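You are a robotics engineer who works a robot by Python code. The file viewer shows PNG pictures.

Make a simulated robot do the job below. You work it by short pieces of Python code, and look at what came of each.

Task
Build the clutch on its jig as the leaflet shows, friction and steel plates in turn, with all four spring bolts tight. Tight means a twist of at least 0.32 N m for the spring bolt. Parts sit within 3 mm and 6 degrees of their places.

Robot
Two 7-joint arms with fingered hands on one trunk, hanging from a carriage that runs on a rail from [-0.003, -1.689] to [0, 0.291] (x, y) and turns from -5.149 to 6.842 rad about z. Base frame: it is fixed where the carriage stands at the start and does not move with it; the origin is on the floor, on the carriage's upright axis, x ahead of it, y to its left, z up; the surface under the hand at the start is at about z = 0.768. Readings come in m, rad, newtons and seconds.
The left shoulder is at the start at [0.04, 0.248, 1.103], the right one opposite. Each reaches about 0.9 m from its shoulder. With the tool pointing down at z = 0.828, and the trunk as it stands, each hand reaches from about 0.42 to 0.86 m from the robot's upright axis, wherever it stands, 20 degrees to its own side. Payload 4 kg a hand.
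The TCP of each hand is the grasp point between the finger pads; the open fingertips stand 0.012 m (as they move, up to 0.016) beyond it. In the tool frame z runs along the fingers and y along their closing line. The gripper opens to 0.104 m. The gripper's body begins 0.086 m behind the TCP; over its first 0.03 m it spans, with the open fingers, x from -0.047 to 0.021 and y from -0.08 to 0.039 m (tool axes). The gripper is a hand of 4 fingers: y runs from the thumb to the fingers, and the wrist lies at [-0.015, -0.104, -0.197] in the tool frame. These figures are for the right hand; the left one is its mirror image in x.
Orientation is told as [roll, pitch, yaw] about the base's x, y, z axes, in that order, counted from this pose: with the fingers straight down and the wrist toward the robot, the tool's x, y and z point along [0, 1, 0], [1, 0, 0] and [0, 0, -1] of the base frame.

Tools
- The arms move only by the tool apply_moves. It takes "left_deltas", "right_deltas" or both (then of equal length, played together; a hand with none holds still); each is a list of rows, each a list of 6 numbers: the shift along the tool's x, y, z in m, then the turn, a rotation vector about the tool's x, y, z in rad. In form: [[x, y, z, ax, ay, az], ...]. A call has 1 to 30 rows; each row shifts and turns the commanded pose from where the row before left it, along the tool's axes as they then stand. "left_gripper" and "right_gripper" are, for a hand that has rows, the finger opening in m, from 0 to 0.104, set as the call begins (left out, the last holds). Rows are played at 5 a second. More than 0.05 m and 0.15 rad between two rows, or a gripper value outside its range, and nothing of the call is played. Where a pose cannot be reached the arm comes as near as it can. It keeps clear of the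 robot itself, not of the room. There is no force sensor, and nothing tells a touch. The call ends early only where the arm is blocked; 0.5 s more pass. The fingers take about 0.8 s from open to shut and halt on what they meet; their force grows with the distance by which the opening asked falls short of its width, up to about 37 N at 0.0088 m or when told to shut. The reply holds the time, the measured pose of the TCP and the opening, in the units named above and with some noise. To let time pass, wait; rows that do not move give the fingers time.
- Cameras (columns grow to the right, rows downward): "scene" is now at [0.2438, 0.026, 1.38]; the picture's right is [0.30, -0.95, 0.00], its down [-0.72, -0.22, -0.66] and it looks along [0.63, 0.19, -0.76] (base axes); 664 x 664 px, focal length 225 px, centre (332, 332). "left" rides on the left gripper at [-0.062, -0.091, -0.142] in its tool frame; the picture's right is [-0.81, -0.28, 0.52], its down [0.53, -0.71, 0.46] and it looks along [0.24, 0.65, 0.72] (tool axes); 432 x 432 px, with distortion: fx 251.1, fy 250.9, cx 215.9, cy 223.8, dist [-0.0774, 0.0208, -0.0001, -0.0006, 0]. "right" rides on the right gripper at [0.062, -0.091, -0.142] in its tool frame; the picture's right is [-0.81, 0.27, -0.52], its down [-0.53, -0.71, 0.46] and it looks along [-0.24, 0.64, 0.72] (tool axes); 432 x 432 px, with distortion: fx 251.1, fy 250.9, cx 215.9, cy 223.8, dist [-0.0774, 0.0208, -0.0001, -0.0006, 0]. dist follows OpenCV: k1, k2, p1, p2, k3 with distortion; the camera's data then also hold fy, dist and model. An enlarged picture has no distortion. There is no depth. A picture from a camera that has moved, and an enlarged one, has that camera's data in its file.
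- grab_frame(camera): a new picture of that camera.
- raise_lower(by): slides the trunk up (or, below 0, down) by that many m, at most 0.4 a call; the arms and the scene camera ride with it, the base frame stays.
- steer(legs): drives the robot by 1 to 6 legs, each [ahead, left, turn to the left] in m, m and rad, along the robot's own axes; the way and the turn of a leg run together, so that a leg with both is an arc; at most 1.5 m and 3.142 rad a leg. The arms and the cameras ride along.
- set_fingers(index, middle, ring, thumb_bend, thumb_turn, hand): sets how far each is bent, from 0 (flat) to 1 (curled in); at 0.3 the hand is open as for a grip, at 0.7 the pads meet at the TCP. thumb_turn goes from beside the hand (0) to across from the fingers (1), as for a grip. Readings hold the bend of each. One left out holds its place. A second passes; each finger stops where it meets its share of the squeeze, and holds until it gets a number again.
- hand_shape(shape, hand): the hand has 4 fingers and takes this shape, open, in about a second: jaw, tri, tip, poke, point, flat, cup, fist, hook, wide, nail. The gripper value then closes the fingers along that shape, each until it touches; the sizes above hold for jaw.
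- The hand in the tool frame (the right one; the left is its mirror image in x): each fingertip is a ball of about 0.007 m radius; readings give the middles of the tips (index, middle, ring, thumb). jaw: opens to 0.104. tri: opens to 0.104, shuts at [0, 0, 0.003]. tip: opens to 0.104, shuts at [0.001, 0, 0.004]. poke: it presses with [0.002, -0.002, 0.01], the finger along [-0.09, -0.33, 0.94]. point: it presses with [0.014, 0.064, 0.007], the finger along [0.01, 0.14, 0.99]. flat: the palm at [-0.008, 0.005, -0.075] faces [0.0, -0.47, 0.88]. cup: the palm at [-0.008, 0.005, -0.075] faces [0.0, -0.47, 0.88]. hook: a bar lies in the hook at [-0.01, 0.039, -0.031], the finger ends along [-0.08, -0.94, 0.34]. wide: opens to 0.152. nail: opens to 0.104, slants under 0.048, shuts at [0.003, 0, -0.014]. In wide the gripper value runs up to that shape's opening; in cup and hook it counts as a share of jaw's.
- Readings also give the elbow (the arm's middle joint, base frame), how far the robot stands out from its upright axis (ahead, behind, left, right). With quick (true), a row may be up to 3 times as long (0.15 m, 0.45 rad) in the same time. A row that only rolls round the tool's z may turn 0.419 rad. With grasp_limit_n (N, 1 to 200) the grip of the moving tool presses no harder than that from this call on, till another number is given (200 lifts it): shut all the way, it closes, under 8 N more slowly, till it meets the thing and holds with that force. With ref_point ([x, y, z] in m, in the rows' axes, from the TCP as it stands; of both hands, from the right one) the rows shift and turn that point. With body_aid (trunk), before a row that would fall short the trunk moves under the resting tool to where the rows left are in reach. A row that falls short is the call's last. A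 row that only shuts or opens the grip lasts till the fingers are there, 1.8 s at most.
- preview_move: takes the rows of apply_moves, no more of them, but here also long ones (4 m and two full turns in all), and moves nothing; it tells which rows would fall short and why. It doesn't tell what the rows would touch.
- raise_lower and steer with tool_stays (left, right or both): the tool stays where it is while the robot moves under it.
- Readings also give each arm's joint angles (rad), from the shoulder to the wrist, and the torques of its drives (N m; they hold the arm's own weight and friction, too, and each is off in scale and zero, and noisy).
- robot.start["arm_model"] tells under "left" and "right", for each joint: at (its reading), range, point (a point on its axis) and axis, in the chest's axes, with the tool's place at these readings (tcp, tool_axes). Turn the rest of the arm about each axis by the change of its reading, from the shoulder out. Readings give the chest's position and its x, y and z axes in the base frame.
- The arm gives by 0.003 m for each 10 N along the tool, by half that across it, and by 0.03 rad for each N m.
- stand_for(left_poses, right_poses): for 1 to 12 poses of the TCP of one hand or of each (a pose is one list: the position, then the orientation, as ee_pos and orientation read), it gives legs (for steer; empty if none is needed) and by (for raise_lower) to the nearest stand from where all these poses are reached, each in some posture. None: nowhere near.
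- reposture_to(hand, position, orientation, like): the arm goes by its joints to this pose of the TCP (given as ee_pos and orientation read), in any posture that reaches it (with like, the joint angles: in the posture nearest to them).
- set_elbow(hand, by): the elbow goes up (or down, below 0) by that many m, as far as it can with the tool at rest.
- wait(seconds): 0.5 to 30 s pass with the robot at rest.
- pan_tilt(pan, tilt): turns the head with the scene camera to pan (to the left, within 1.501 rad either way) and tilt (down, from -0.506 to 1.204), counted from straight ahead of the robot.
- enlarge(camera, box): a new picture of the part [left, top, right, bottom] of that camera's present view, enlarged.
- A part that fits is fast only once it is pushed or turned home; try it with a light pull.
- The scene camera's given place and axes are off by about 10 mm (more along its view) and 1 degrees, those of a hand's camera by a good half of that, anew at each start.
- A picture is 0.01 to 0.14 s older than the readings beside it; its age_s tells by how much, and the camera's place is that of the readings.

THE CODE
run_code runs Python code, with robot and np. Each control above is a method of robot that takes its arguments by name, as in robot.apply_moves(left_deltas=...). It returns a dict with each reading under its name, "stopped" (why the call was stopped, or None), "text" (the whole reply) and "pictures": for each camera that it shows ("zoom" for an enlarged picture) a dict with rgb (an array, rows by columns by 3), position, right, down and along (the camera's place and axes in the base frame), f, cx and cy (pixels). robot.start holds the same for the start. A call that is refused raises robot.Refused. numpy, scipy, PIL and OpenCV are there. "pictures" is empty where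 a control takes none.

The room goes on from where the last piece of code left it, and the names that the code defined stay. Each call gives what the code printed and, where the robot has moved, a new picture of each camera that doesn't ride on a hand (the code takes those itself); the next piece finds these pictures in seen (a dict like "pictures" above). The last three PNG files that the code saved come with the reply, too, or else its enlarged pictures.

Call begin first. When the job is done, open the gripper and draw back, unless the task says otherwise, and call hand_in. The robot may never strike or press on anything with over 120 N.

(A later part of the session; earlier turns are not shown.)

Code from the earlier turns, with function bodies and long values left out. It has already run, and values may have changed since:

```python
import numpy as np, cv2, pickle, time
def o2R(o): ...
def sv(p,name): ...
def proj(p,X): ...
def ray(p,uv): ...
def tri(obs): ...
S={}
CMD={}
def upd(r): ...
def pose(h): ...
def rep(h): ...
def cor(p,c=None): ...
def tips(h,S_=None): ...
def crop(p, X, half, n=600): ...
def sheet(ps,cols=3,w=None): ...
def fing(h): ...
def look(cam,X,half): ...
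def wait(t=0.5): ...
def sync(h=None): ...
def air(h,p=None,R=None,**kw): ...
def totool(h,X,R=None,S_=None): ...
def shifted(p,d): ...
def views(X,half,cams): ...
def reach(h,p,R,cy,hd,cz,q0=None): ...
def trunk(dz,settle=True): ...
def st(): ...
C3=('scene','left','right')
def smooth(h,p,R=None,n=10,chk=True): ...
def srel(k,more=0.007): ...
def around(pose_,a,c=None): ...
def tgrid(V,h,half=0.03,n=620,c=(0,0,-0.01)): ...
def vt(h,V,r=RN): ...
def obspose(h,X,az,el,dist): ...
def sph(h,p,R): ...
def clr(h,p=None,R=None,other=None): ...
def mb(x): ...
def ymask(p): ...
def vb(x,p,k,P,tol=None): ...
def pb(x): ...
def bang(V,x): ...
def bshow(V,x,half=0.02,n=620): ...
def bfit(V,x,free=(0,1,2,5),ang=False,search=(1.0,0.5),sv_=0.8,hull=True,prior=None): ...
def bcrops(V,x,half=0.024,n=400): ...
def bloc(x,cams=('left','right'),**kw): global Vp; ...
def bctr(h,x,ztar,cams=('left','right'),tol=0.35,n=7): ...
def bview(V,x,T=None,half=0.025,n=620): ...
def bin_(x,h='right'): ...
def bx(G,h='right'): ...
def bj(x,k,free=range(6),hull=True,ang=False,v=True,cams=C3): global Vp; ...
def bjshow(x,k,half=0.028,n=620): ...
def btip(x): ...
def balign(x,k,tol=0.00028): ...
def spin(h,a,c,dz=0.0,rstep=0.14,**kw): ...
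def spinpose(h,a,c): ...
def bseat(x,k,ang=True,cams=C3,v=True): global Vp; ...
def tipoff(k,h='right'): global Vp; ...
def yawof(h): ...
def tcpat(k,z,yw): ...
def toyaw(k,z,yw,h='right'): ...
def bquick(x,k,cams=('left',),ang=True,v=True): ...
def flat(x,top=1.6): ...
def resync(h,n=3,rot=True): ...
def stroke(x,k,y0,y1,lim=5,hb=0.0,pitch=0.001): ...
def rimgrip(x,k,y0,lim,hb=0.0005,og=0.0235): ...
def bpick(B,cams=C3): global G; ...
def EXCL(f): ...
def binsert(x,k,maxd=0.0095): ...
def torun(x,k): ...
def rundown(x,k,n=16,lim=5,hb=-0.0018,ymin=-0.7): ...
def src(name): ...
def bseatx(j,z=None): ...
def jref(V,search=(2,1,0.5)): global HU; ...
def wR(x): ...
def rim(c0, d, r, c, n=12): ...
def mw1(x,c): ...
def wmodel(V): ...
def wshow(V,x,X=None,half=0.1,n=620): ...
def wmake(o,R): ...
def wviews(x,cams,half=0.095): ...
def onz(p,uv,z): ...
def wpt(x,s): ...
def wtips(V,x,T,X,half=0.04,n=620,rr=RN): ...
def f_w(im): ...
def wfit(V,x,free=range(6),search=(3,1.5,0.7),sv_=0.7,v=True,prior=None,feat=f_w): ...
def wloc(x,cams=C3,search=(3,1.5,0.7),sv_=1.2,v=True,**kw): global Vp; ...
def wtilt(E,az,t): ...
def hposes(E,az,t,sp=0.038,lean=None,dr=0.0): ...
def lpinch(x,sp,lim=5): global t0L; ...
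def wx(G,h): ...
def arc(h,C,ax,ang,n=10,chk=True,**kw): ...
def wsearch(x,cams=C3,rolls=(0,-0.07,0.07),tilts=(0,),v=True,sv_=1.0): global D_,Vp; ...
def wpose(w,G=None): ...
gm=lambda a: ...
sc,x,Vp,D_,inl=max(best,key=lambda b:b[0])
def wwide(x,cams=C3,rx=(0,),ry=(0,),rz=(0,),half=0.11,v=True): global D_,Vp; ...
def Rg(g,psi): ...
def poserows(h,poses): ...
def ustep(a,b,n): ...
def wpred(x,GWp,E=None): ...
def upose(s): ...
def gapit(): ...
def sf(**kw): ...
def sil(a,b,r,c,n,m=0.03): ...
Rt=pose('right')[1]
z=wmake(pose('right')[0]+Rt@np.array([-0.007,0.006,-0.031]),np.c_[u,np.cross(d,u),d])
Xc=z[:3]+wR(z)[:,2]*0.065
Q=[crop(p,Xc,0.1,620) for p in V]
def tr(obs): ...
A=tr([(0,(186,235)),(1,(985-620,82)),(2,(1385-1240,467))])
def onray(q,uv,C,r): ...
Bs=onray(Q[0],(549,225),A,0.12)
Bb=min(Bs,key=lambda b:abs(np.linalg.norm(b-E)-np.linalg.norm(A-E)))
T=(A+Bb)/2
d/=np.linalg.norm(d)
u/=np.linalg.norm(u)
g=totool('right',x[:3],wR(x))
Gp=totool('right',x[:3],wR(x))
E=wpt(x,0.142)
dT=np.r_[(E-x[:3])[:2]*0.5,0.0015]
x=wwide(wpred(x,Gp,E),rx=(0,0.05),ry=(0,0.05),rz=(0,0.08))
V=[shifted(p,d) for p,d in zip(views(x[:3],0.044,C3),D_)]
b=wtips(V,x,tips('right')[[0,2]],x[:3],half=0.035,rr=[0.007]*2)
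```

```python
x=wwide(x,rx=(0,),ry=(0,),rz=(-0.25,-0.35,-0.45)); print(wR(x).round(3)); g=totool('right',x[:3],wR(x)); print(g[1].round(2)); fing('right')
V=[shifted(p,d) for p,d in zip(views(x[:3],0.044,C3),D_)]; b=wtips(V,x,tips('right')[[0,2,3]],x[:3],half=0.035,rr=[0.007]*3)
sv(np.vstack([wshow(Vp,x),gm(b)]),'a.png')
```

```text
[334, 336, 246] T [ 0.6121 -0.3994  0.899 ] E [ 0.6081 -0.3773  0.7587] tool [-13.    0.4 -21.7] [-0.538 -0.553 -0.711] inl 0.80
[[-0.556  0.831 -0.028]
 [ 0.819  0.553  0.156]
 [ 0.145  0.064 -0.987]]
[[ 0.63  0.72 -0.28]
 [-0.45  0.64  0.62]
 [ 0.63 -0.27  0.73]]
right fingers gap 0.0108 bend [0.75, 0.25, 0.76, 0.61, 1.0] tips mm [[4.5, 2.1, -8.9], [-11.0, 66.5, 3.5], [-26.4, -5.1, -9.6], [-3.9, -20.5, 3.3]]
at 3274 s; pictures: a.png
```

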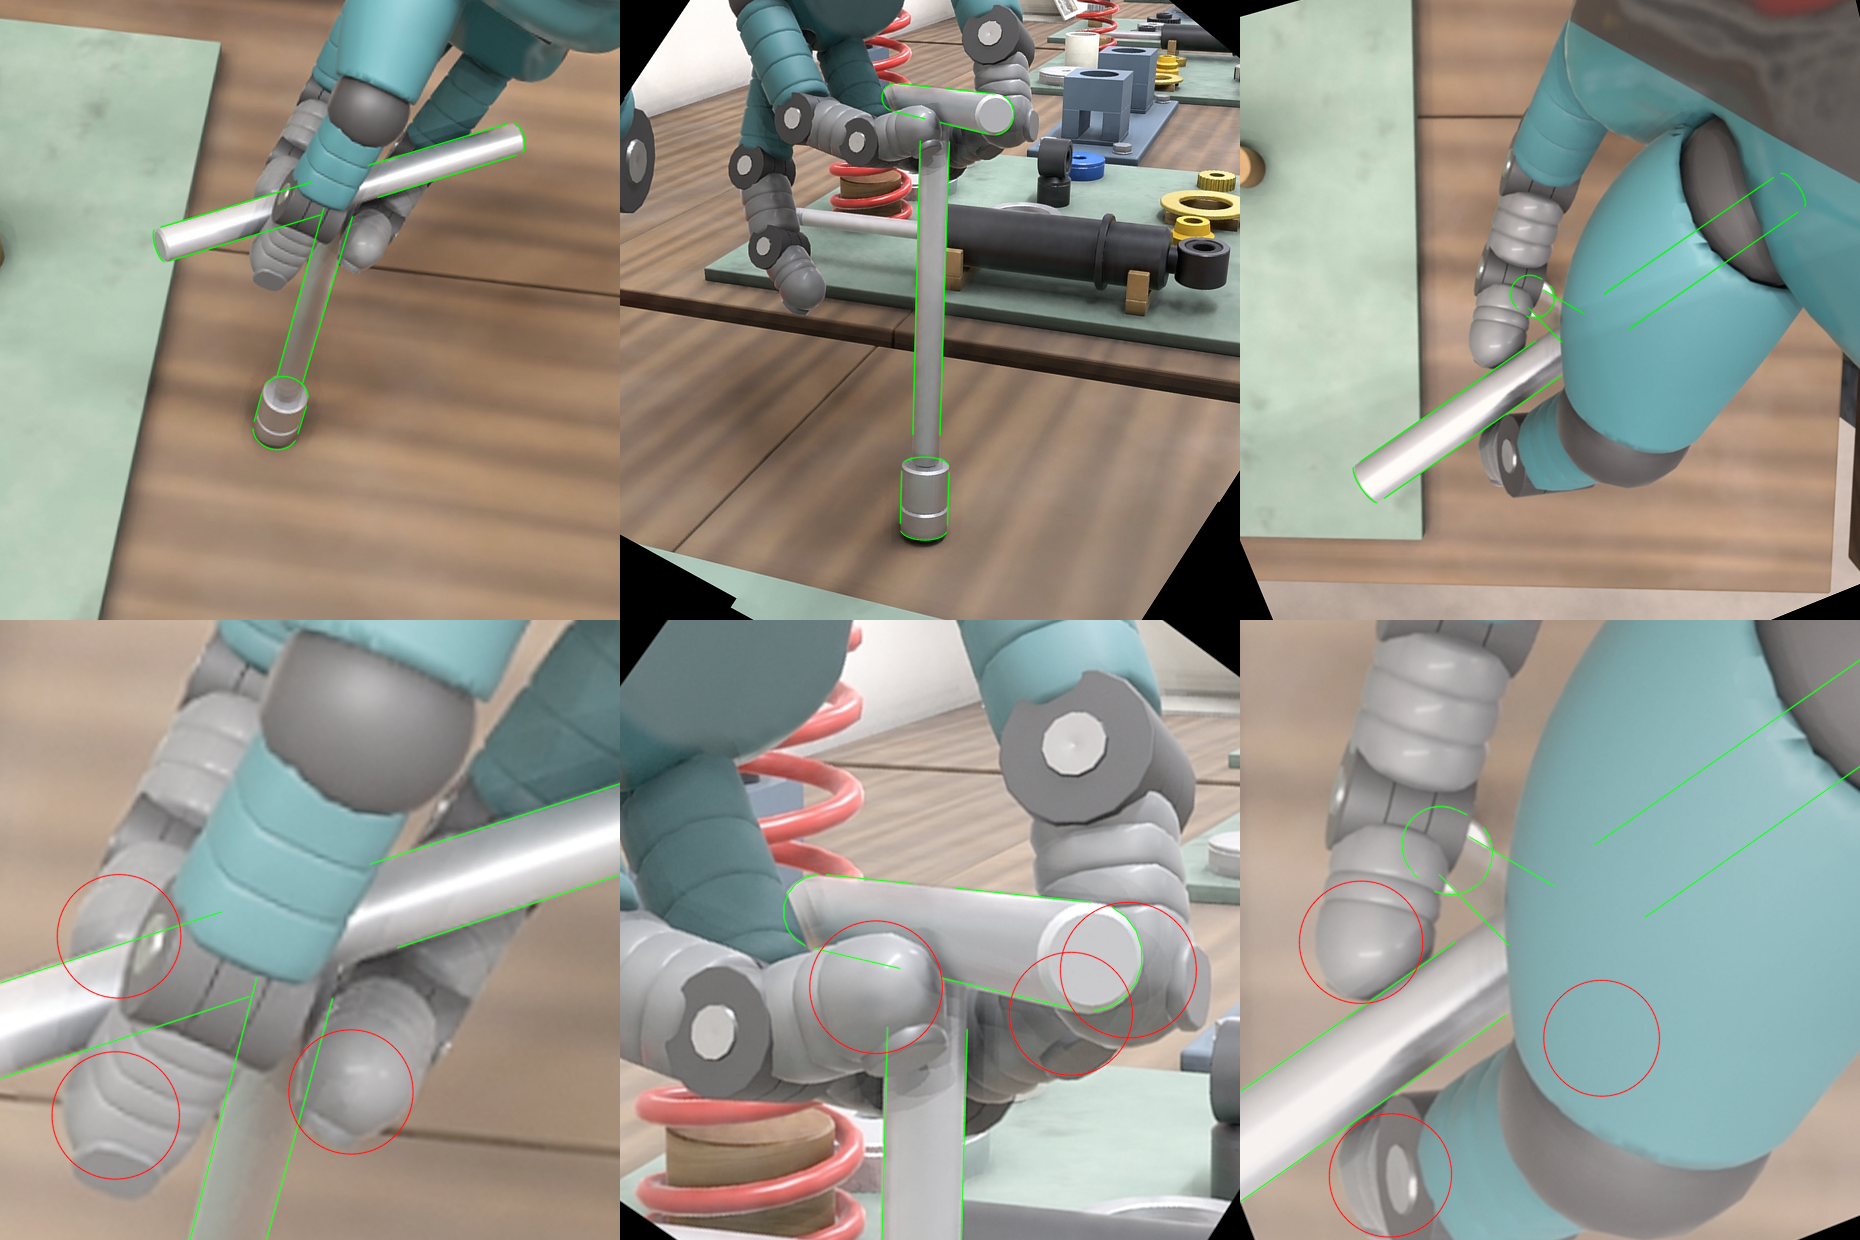

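```python
def upright(x,frac=1.0,n=8):
    d=wR(x)[:,2]; E=wpt(x,0.142); l=-d[:2]/np.linalg.norm(d[:2]); C=np.r_[E[:2]+0.008*l,0.759]; ax=np.cross(d,[0,0,-1.]); ang=np.arcsin(np.linalg.norm(ax))
    Gp=totool('right',x[:3],wR(x)); arc('right',C,ax,ang*frac,n=n); wait(); return wx(Gp,'right')
sync(); z=upright(x); x=wwide(z,rx=(0,),ry=(0,0.04),rz=(0,0.1,-0.1)); print(wR(x).round(3)); fing('right')
V=[shifted(p,d) for p,d in zip(views(x[:3],0.044,C3),D_)]; b=wtips(V,x,tips('right')[[0,2,3]],x[:3],half=0.035,rr=[0.007]*3)
sv(np.vstack([wshow(Vp,x),gm(b)]),'a.png')
```

```text
[376, 376, 375, 375, 376, 376] T [ 0.6081 -0.3762  0.8996] E [ 0.6079 -0.3773  0.7576] tool [-12.2   0.1 -20.7] [-0.531 -0.569 -0.704] inl 0.85
[[-0.558  0.83  -0.002]
 [ 0.83   0.558 -0.008]
 [-0.006 -0.006 -1.   ]]
right fingers gap 0.0115 bend [0.75, 0.25, 0.76, 0.61, 1.0] tips mm [[4.3, 3.1, -7.3], [-11.0, 66.5, 3.5], [-24.4, -4.9, -10.2], [-3.9, -20.5, 3.3]]
at 3276 s; pictures: scene, a.png
```

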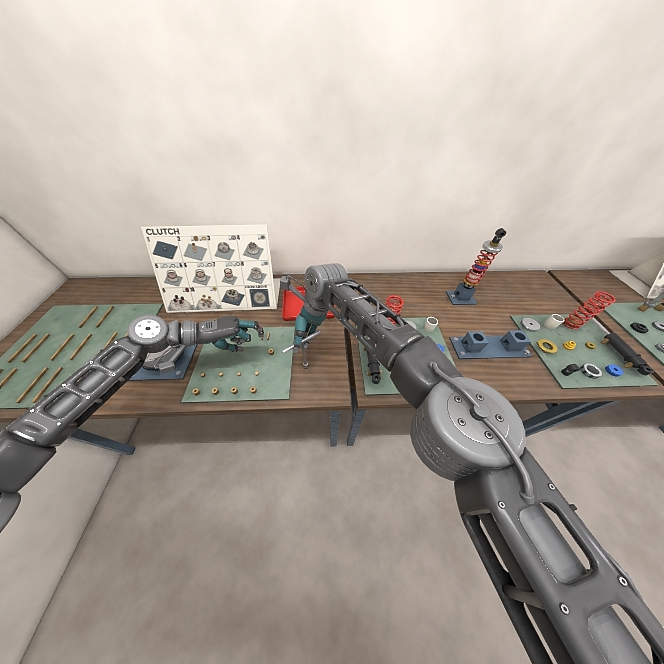

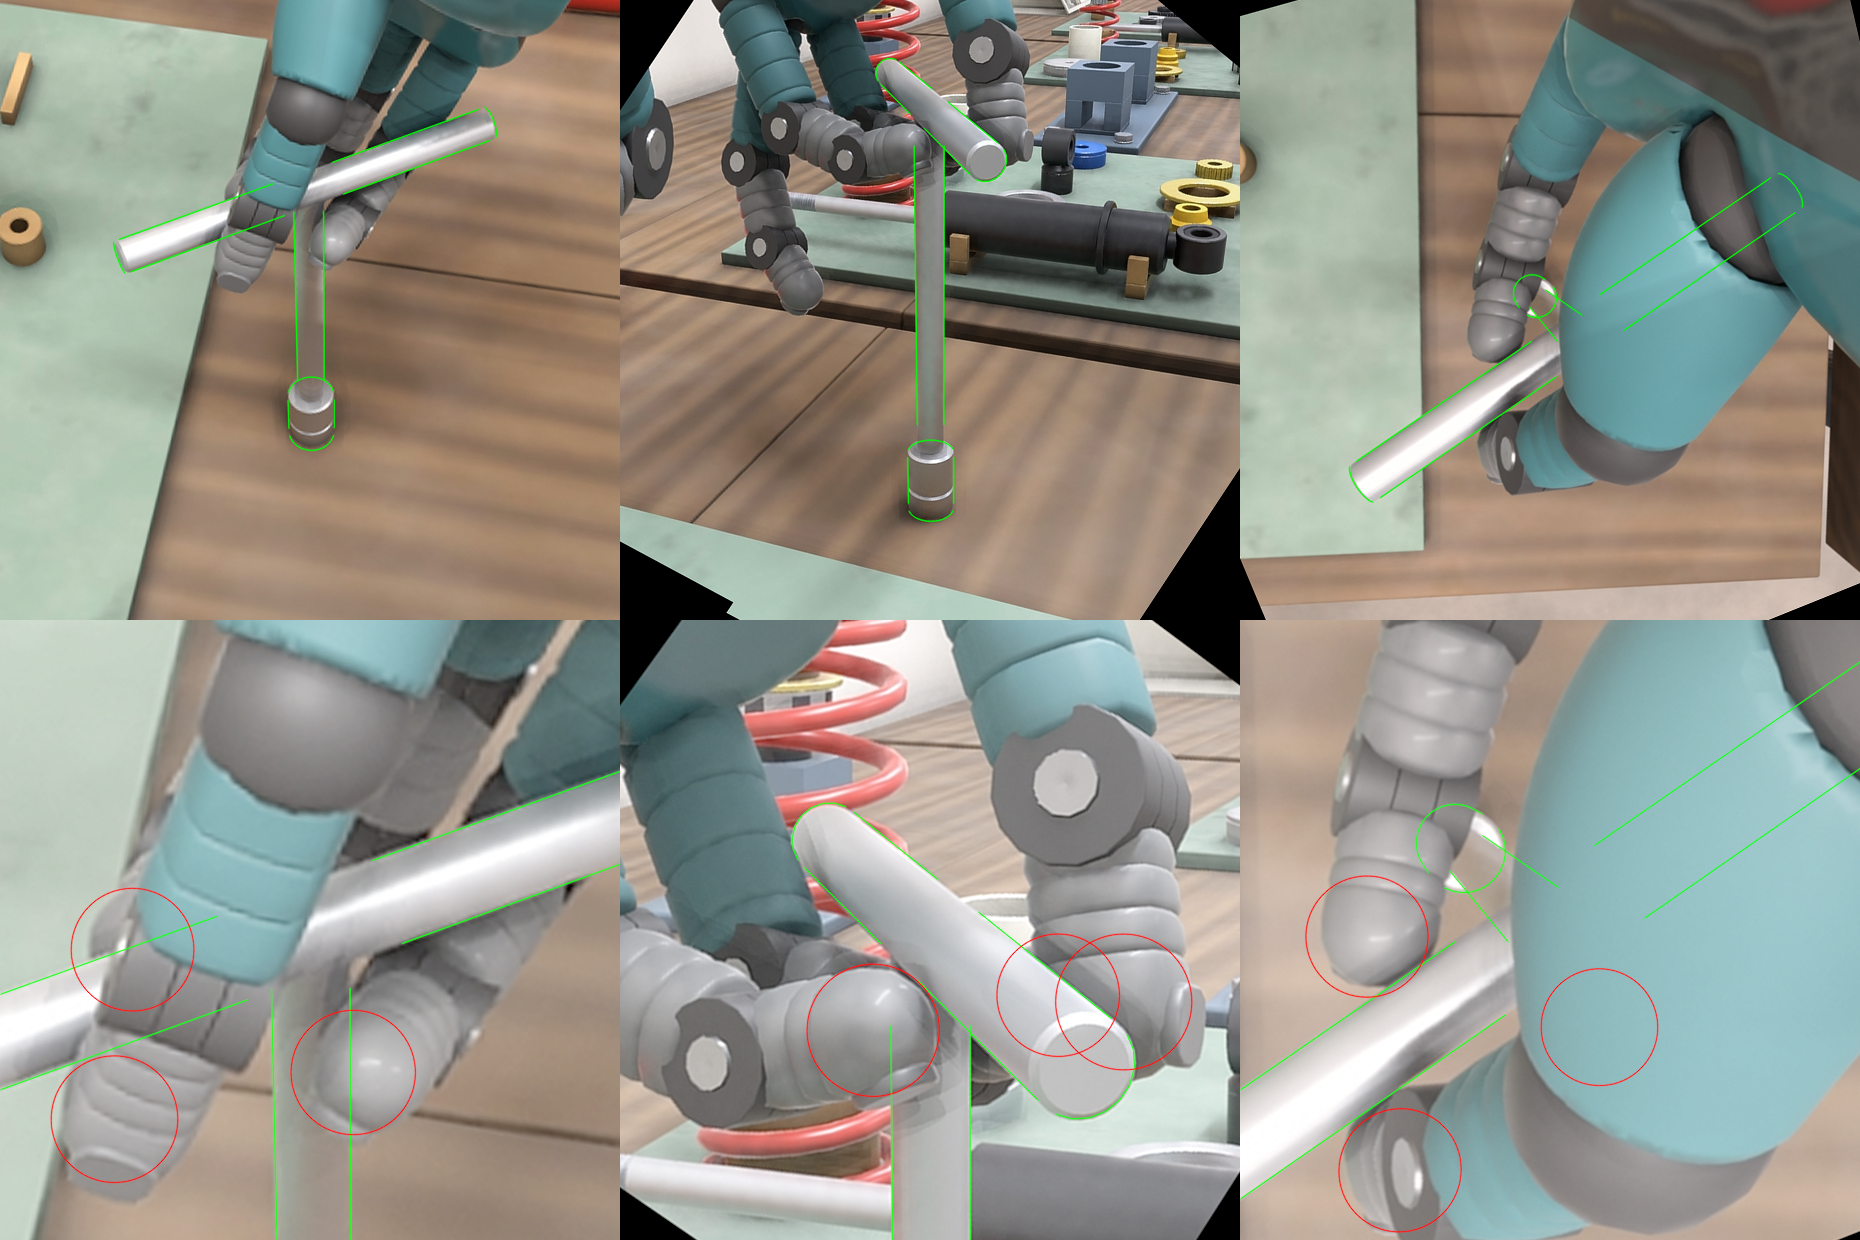

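```python
sf(index=0.25,thumb_bend=0.3); wait(); fing('right')
x=wwide(x,rx=(0,),ry=(0,),rz=(0,0.15,-0.15)); print(wR(x).round(3))
V=[shifted(p,d) for p,d in zip(views(x[:3],0.044,C3),D_)]; b=wtips(V,x,tips('right')[[0,2,3]],x[:3],half=0.035,rr=[0.007]*3)
sv(np.vstack([wshow(Vp,x),gm(b)]),'a.png')
```

```text
{'index': 0.25, 'thumb_bend': 0.3} [0.49, 0.25, 0.76, 0.33, 1.0] idx [ 5.8 35.6  2.8] ring [-24.4  -4.9 -10.2] th [-11.9 -57.1   1.6] gap 79.9
right fingers gap 0.091 bend [0.4, 0.25, 0.76, 0.3, 1.0] tips mm [[6.4, 45.6, 2.7], [-11.0, 66.5, 3.5], [-24.4, -4.9, -10.2], [-12.4, -58.8, 0.3]]
[406, 305, 293] T [ 0.6083 -0.3764  0.8994] E [ 0.6079 -0.3774  0.7574] tool [-12.3   0.3 -20.6] [-0.53  -0.568 -0.705] inl 0.86
[[-0.559  0.829 -0.002]
 [ 0.829  0.558 -0.008]
 [-0.005 -0.006 -1.   ]]
at 3278 s; pictures: scene, a.png
```

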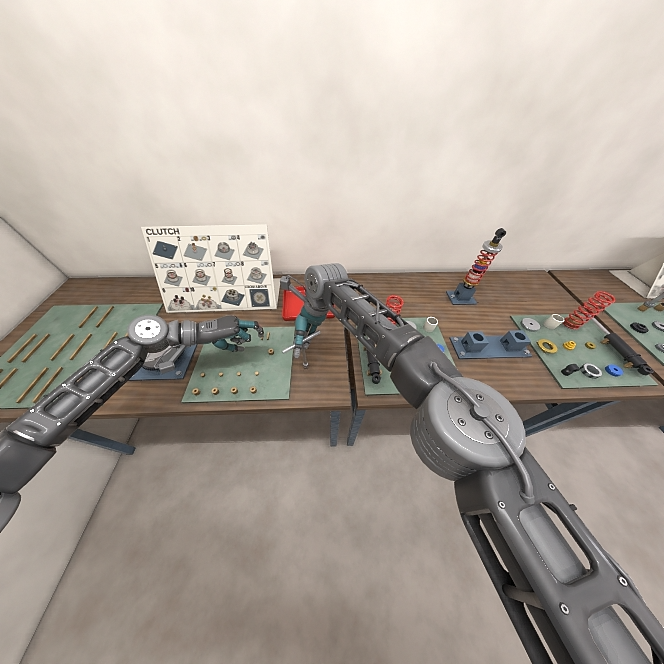

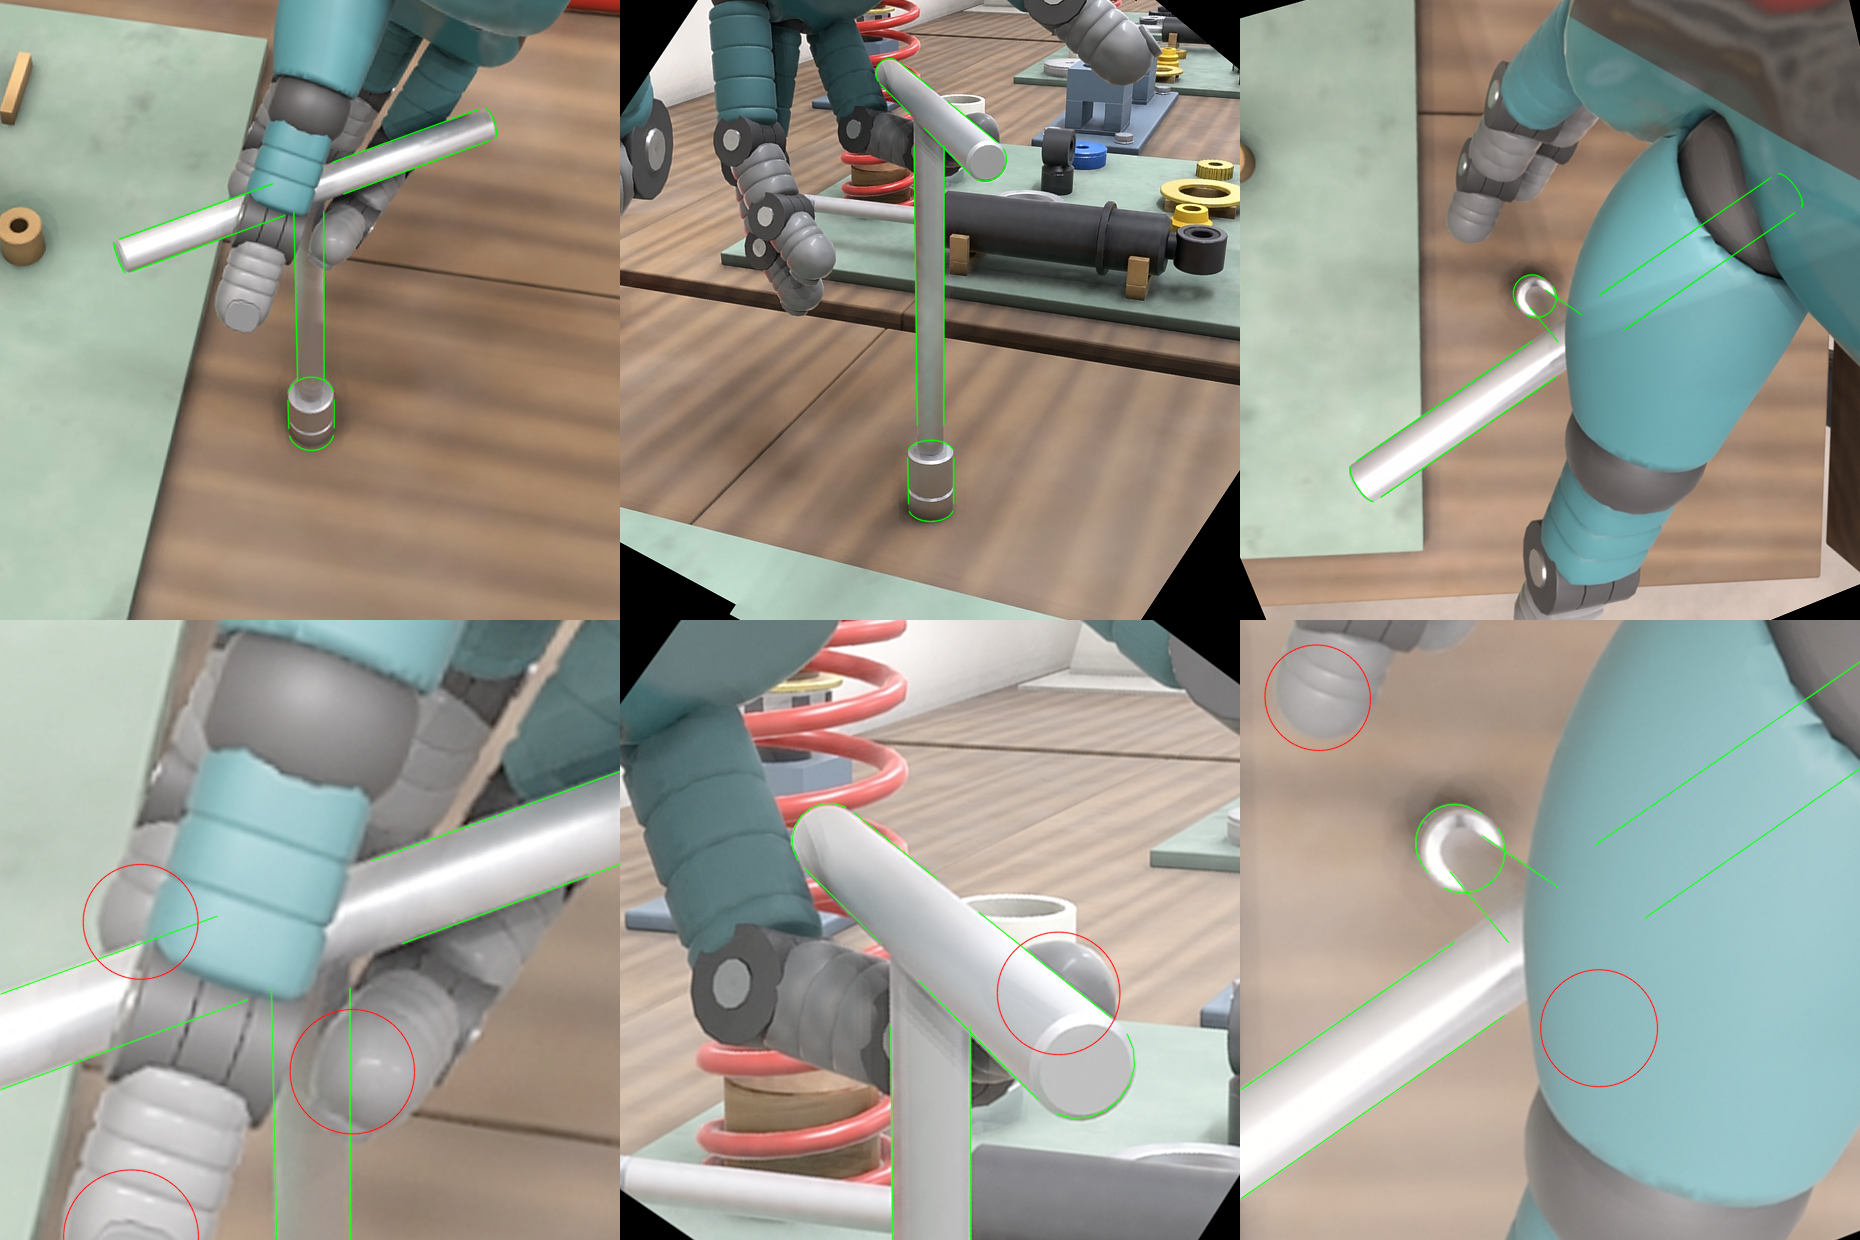

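```python
trunk(-0.003); sync(); u=wR(x)[:,0]*[1,1,0]
smooth('right',CMD['right'][0]-u*0.028+[0,0,-0.002],None,n=7); wait(); x=wwide(x); 
if abs(wR(x)[2,2])>0.999:
    sf(ring=0.25); wait(1.5); fing('right'); x=wwide(x)
sv(wshow(Vp,x),'a.png')
```

```text
[400] T [ 0.6078 -0.3772  0.8998] E [ 0.6078 -0.3776  0.7578] tool [  6.5 -15.2  -5.9] [-0.534 -0.563 -0.705] inl 0.84
{'ring': 0.25} [0.26, 0.25, 0.48, 0.33, 1.0] idx [ 7.8 66.3 -0.6] ring [-26.3  34.7   3. ] th [-12.4 -58.8   0.3] gap 112.2
right fingers gap 0.1096 bend [0.26, 0.25, 0.25, 0.34, 1.0] tips mm [[7.8, 66.3, -0.6], [-11.0, 66.5, 3.5], [-27.3, 66.8, -2.4], [-12.4, -58.8, 0.3]]
[399] T [ 0.6077 -0.3772  0.8998] E [ 0.6077 -0.3774  0.7578] tool [  6.6 -15.3  -5.8] [-0.534 -0.563 -0.706] inl 0.84
at 3285 s; pictures: scene, a.png
```

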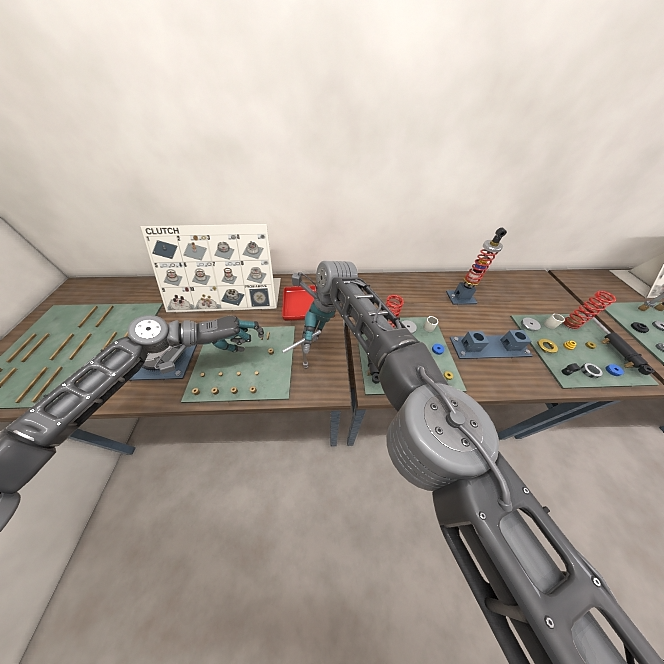

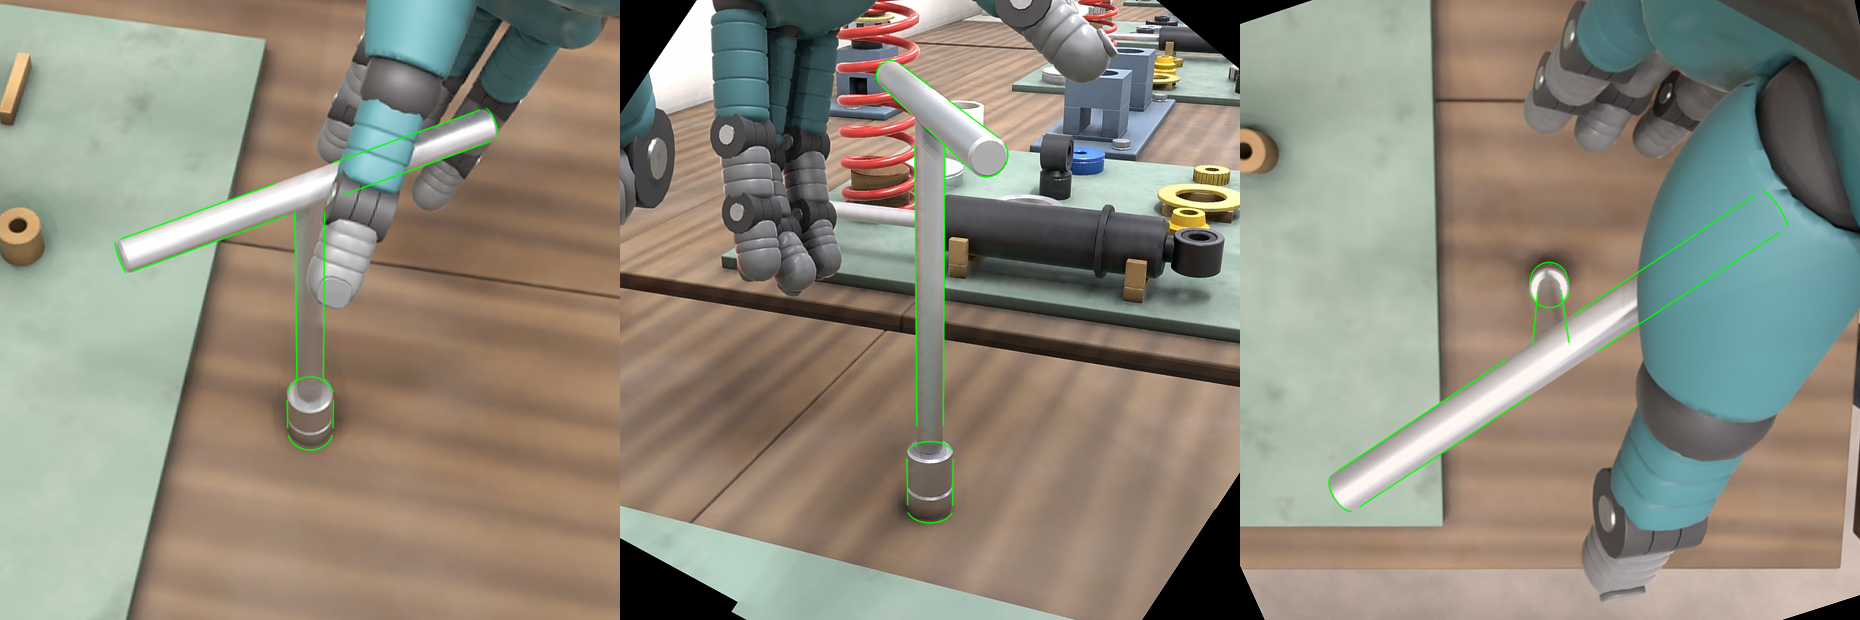

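```python
XS=x.copy(); smooth('right',CMD['right'][0]+[0,0,0.06],None,n=6)
psi=np.arctan2(-wR(x)[0,0],wR(x)[1,0]); Rv=o2R([0,0,psi]); print(psi)
GL_=np.array([-0.010,0.002,-0.048]); pv=XS[:3]-Rv@GL_; print(pv,reach('right',pv,Rv,-0.406,-0.196,1.13),reach('right',pv+[0,0,0.09],Rv,-0.406,-0.196,1.13))
smooth('right',pv+[0,0,0.09],Rv,n=12); wait(); rep('right'); st()
O=obspose('left',XS[:3]+[0,0,0.02],psi-np.pi/2-0.1,np.radians(8),0.33); print(O[0],clr('left',O[0],O[1])); air('left',O[0],O[1],v=False)
def sideview(cam,xp,n_=460,y0=-0.06,z0=-0.1,w=0.13,D=None):
    p,R=pose('right'); X=p+R@np.array([xp,y0+w/2,z0+w/2]); q=cor(look(cam,X,w*0.7)); q=q if D is None else shifted(q,D)
    jj,ii=np.meshgrid(np.arange(n_),np.arange(n_)); s_=w/n_
    Wd=p+R[:,0]*xp+(y0+jj*s_)[...,None]*R[:,1]+(z0+ii*s_)[...,None]*R[:,2]; uv=proj(q,Wd).astype(np.float32); im=cv2.remap(q['rgb'],uv[...,0],uv[...,1],cv2.INTER_CUBIC).copy(); ov=im.copy()
    for v in np.arange(-40,80,20): j=int((v/1000-y0)/s_); cv2.line(ov,(j,0),(j,n_),(0,0,255),1); cv2.putText(ov,str(v),(j+2,12),0,0.4,(255,255,0),1)
    for v in np.arange(-80,21,20): i=int((v/1000-z0)/s_); cv2.line(ov,(0,i),(n_,i),(0,0,255),1); cv2.putText(ov,str(v),(2,i-2),0,0.4,(255,255,0),1)
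    return cv2.addWeighted(im,.4,ov,.6,0)
ims=[]
for b in(0.6,0.75,0.85,0.93,1.0):
    sf(index=b,ring=b); wait(); S['time_s']+=1e-4; fing('right'); ims.append(sideview('left',0.0135))
sf(thumb_bend=0.8); wait(); fing('right'); S['time_s']+=1e-4; ims.append(sideview('left',0.0135))
sv(gm(sheet(ims,3)),'a.png')
```

```text
0.5922702325887427
[ 0.6005 -0.37    0.8518] (array([ 1.38,  0.09, -1.54,  1.28,  1.09, -0.94,  0.5 ]), np.float64(0.0)) (array([ 1.52,  0.1 , -1.48,  1.31,  1.21, -1.06,  0.48]), np.float64(0.0))
right p [ 0.6    -0.3706  0.943 ] o [-0.002  0.003  0.595] err mm [-0.5 -0.6  1.2] rad [-0.003  0.001  0.003] gap 0.1097
chest [-0.0008, -0.405, 1.1337] hd -0.196 elbows [0.2405, 0.082, 1.0003] [0.3062, -0.7214, 1.1365] so [0.661, 0.094, 0.6, 0.318]
[ 0.5836 -0.201   0.9126] {'table': 97, 'jig': 160, 'posts': 156, 'leaf': 308, 'hand': 120}
{'index': 0.6, 'ring': 0.6} [0.5, 0.25, 0.51, 0.34, 1.0] idx [ 5.7 30.   6.8] ring [-28.4  31.1   4.3] th [-12.4 -58.8   0.3] gap 76.4
right fingers gap 0.0676 bend [0.57, 0.25, 0.59, 0.34, 1.0] tips mm [[5.8, 23.3, 4.9], [-11.0, 66.5, 3.5], [-27.7, 21.8, 0.7], [-12.4, -58.8, 0.3]]
{'index': 0.75, 'ring': 0.75} [0.74, 0.25, 0.74, 0.34, 1.0] idx [ 4.4 -1.9 -2.5] ring [-25.8  -2.   -8.9] th [-12.4 -58.8   0.3] gap 44.9
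right fingers gap 0.0414 bend [0.75, 0.25, 0.75, 0.34, 1.0] tips mm [[4.8, -3.9, -3.8], [-11.0, 66.5, 3.5], [-26.4, -4.1, -8.7], [-12.4, -58.8, 0.3]]
{'index': 0.85, 'ring': 0.85} [0.8, 0.25, 0.82, 0.34, 1.0] idx [  4.8 -13.  -14.2] ring [-24.5 -15.6 -23.6] th [-12.4 -58.8   0.3] gap 36.5
right fingers gap 0.0352 bend [0.82, 0.25, 0.84, 0.34, 1.0] tips mm [[3.9, -15.0, -18.5], [-11.0, 66.5, 3.5], [-24.7, -16.3, -29.3], [-12.4, -58.8, 0.3]]
{'index': 0.93, 'ring': 0.93} [0.88, 0.25, 0.91, 0.34, 1.0] idx [  3.7 -17.  -33.4] ring [-24.  -16.6 -46.4] th [-12.4 -58.8   0.3] gap 41.6
right fingers gap 0.0446 bend [0.9, 0.25, 0.93, 0.34, 1.0] tips mm [[3.9, -15.8, -38.5], [-11.0, 66.5, 3.5], [-24.8, -15.9, -50.9], [-12.4, -58.8, 0.3]]
{'index': 1.0, 'ring': 1.0} [0.96, 0.25, 1.0, 0.34, 1.0] idx [  4.7 -10.9 -51.1] ring [-25.1  -9.8 -62.2] th [-12.4 -58.8   0.3] gap 57.8
right fingers gap 0.0613 bend [0.98, 0.25, 1.0, 0.34, 1.0] tips mm [[5.3, -7.7, -54.7], [-11.0, 66.5, 3.5], [-25.0, -10.2, -63.1], [-12.4, -58.8, 0.3]]
{'thumb_bend': 0.8} [1.0, 0.25, 1.0, 0.78, 1.0] idx [  5.6  -5.5 -58.2] ring [-25.  -10.2 -63.1] th [ 1.1  7.9 -4.1] gap 41.4
right fingers gap 0.0409 bend [1.0, 0.25, 1.0, 0.78, 1.0] tips mm [[5.6, -5.5, -58.2], [-11.0, 66.5, 3.5], [-25.0, -10.2, -63.1], [1.1, 7.9, -4.1]]
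at 3302 s; pictures: scene, a.png
```

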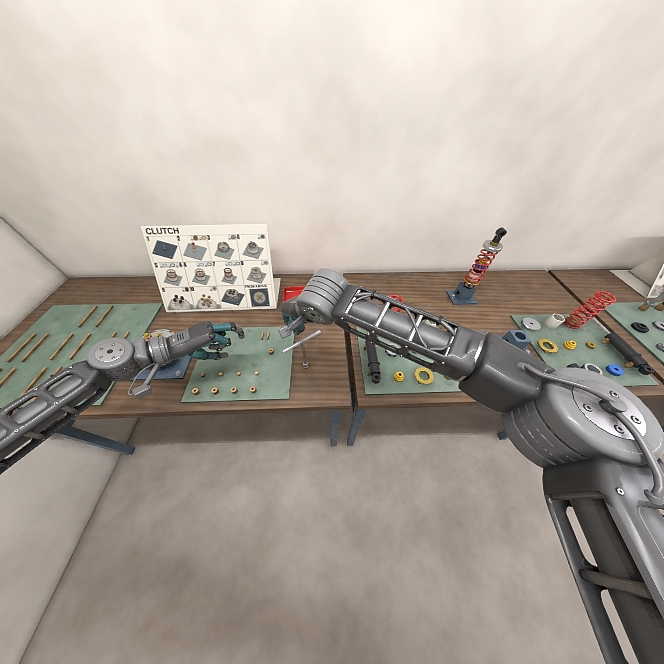

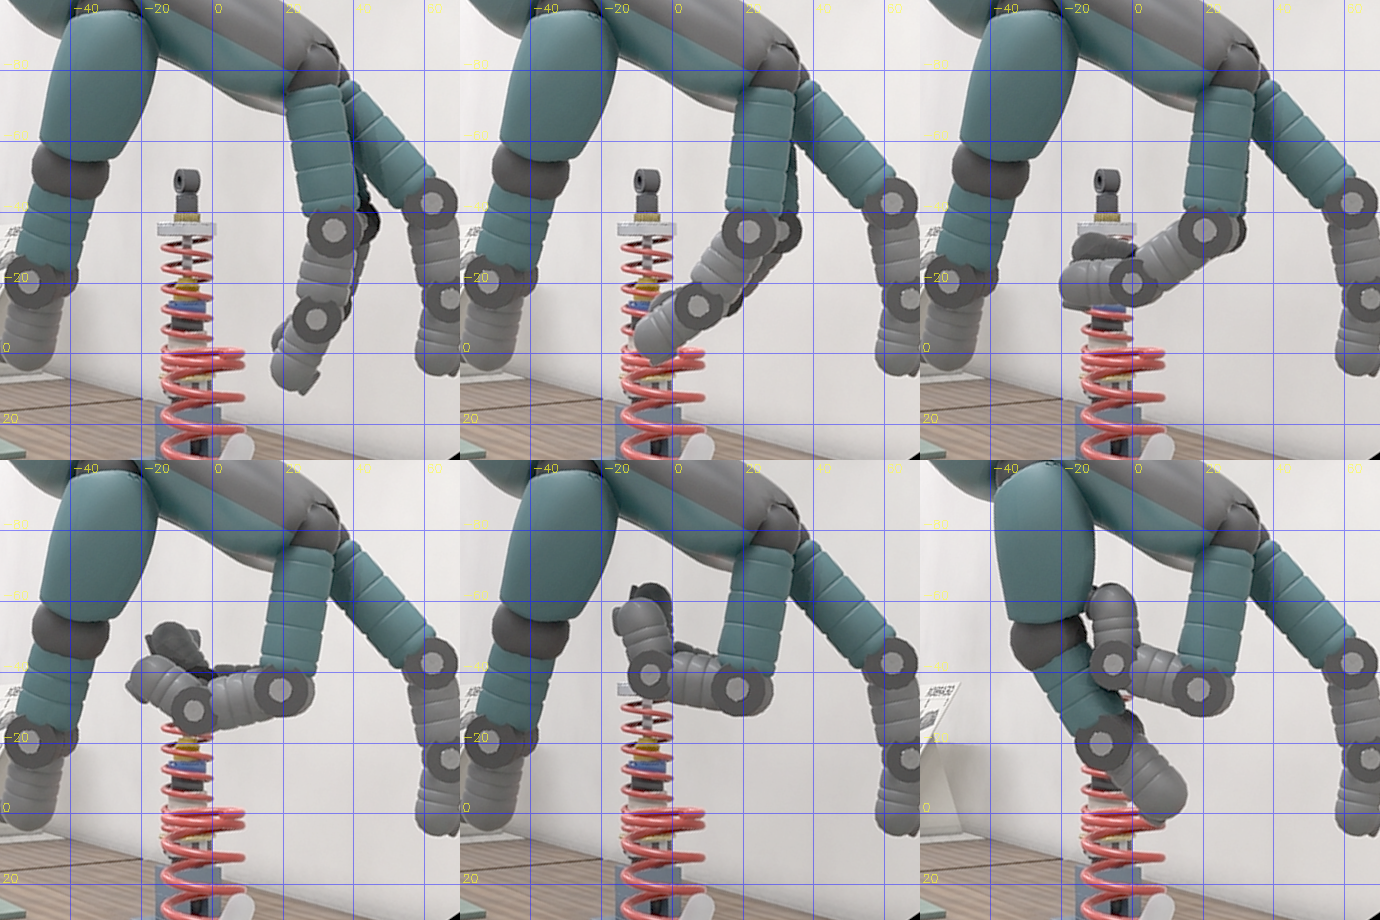

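```python
sf(index=0.5,ring=0.5,thumb_bend=0.45,middle=0.35); wait(2); fing('right')
GL_=np.array([-0.010,0.0062,-0.054]); pv=XS[:3]-Rv@GL_
smooth('right',pv+[0,0,0.02],Rv,n=8); wait(); x=wwide(XS); g=totool('right',x[:3],wR(x))
smooth('right',CMD['right'][0]+Rv@(g[0]-GL_),None,n=4); wait(); x=wwide(XS); S['time_s']+=1e-4
sv(np.vstack([wshow(Vp,x,n=460),gm(np.hstack([sideview('left',0.0135,D=D_[1]),sideview('left',-0.01,D=D_[1]),sideview('left',0.05,D=D_[1])]))]),'a.png')
```

```text
{'index': 0.5, 'ring': 0.5, 'thumb_bend': 0.45, 'middle': 0.35} [0.89, 0.35, 0.88, 0.48, 1.0] idx [  6.4  -3.5 -39.4] ring [-26.1  -7.5 -42.3] th [ -8.2 -39.2   1.8] gap 41.9
right fingers gap 0.0388 bend [0.74, 0.35, 0.68, 0.48, 1.0] tips mm [[6.5, 9.5, -14.2], [-10.5, 53.4, 4.0], [-26.8, 19.6, -10.0], [-8.2, -39.2, 1.8]]
[353] T [ 0.6078 -0.3773  0.8999] E [ 0.6081 -0.3772  0.7579] tool [-12.    6.7 -32.9] [-0.005  0.001  0.001] inl 0.81
[335] T [ 0.6079 -0.3772  0.8995] E [ 0.6082 -0.3773  0.7575] tool [ -8.    7.9 -53.6] [-0.004  0.     0.001] inl 0.78
at 3309 s; pictures: scene, a.png
```

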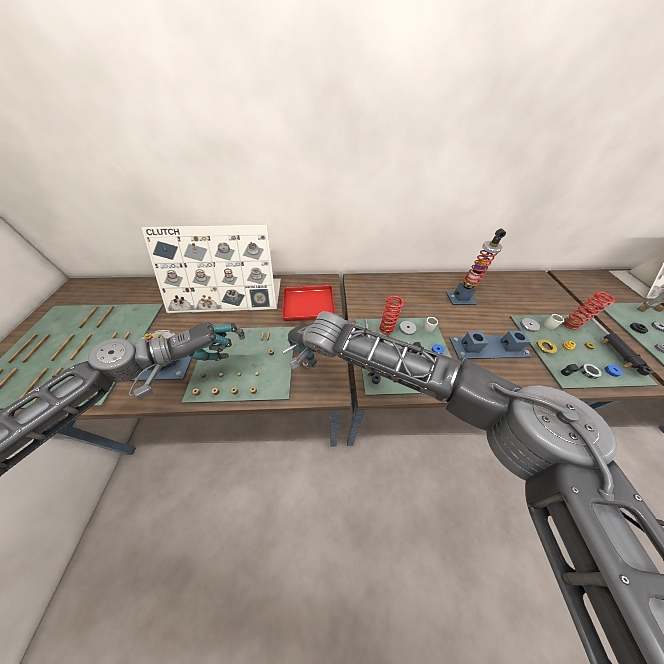

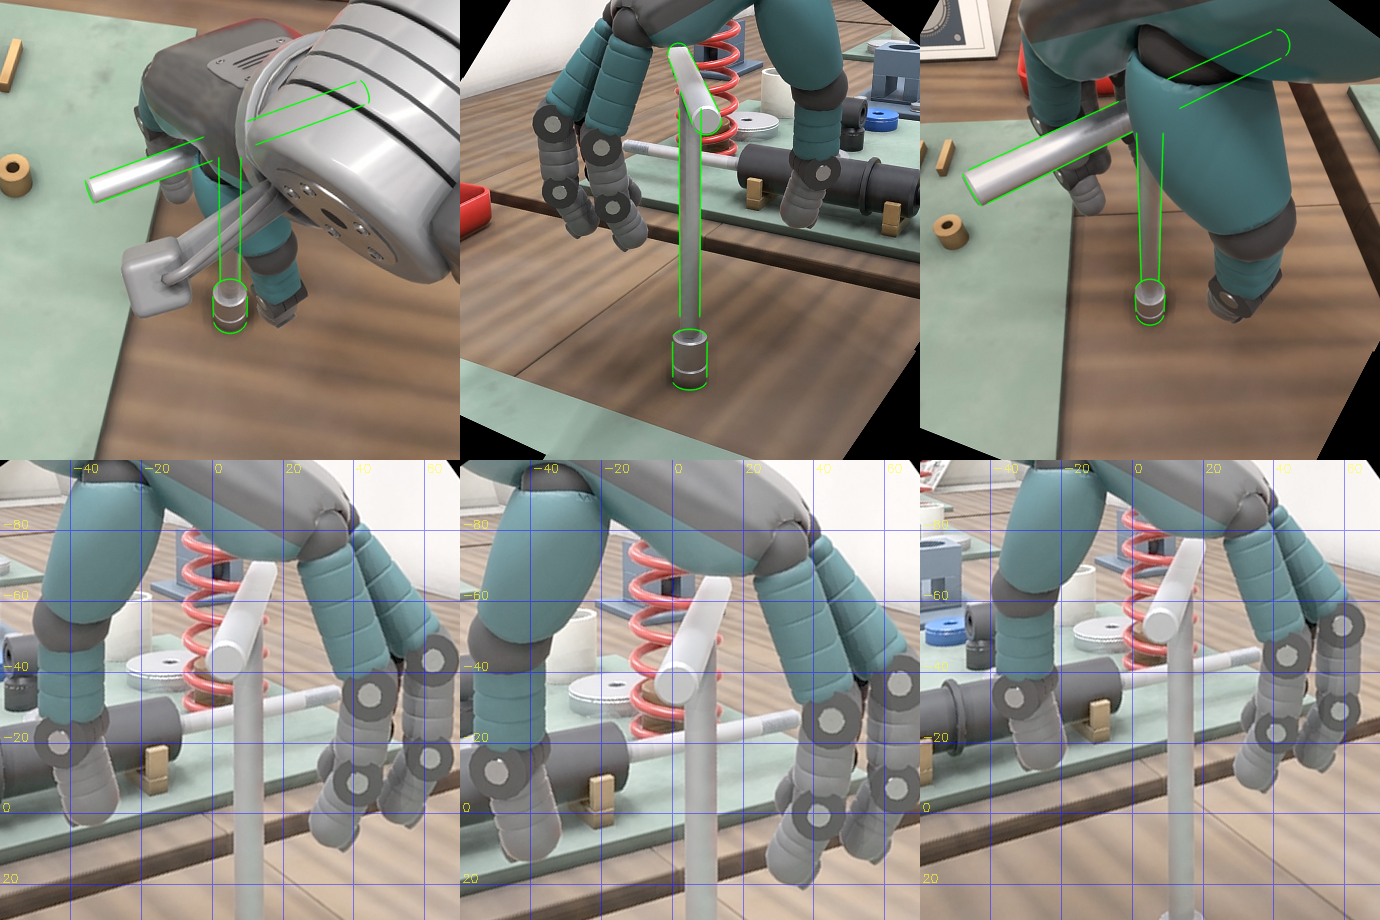

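```python
for it in range(4):
    g=totool('right',x[:3],wR(x)); e=g[0]-GL_
    if np.linalg.norm(e[:2])<0.0011: break
    smooth('right',CMD['right'][0]+Rv@(e*[0.7,0.7,0])+[0,0,0.0008*(-1)**it],None,n=3); wait(); x=wwide(XS)
def sfw(tmax=6,**kw):
    upd(robot.set_fingers(hand='right',**kw)); b0=np.array(S['right_bend'])
    for i in range(int(tmax)):
        wait(1.0); b=np.array(S['right_bend'])
        if np.abs(b-b0).max()<0.011: break
        b0=b
    T=np.array(S['right_fingertips'])*1000; print(kw,S['right_bend'],'idx',T[0].round(1),'ring',T[2].round(1),'th',T[3].round(1))
sfw(index=0.75,ring=0.75); x=wwide(XS)
if abs(wR(x)[2,2])>0.999:
    sfw(index=0.9,ring=0.9); x=wwide(XS)
S['time_s']+=1e-4
sv(np.vstack([wshow(Vp,x,n=460),gm(np.hstack([sideview('left',0.0135,D=D_[1]),sideview('left',-0.01,D=D_[1]),sideview('left',0.05,D=D_[1])]))]),'a.png')
```

```text
[337] T [ 0.6079 -0.3768  0.8995] E [ 0.6082 -0.3773  0.7575] tool [ -9.3   5.2 -52.8] [-0.003 -0.002  0.   ] inl 0.81
[332] T [ 0.6079 -0.377   0.8995] E [ 0.6082 -0.3773  0.7575] tool [ -9.3   5.2 -52.8] [-0.004 -0.001  0.001] inl 0.80
[307] T [ 0.6083 -0.378   0.9   ] E [ 0.6086 -0.3786  0.758 ] tool [-11.9   7.8 -53.5] [-0.003 -0.003  0.   ] inl 0.79
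[332] T [ 0.6076 -0.3768  0.8999] E [ 0.608  -0.3775  0.7579] tool [ -8.4   4.8 -54.8] [-0.003 -0.004 -0.   ] inl 0.80
{'index': 0.75, 'ring': 0.75} [0.75, 0.35, 0.75, 0.5, 1.0] idx [ 4.5 -3.2 -2.6] ring [-25.9  -2.1  -8.8] th [ -6.2 -39.    2.3]
[321] T [ 0.6076 -0.377   0.8999] E [ 0.608  -0.3774  0.7579] tool [ -8.5   4.8 -54.7] [-0.003 -0.002  0.001] inl 0.80
{'index': 0.9, 'ring': 0.9} [0.9, 0.35, 0.9, 0.49, 1.0] idx [  3.9 -16.3 -37.9] ring [-24.5 -17.  -43.7] th [ -6.7 -39.3   1.6]
[318] T [ 0.6075 -0.377   0.9   ] E [ 0.6079 -0.3774  0.758 ] tool [ -8.5   4.7 -54.9] [-0.004 -0.002  0.001] inl 0.78
at 3323 s; pictures: scene, a.png
```

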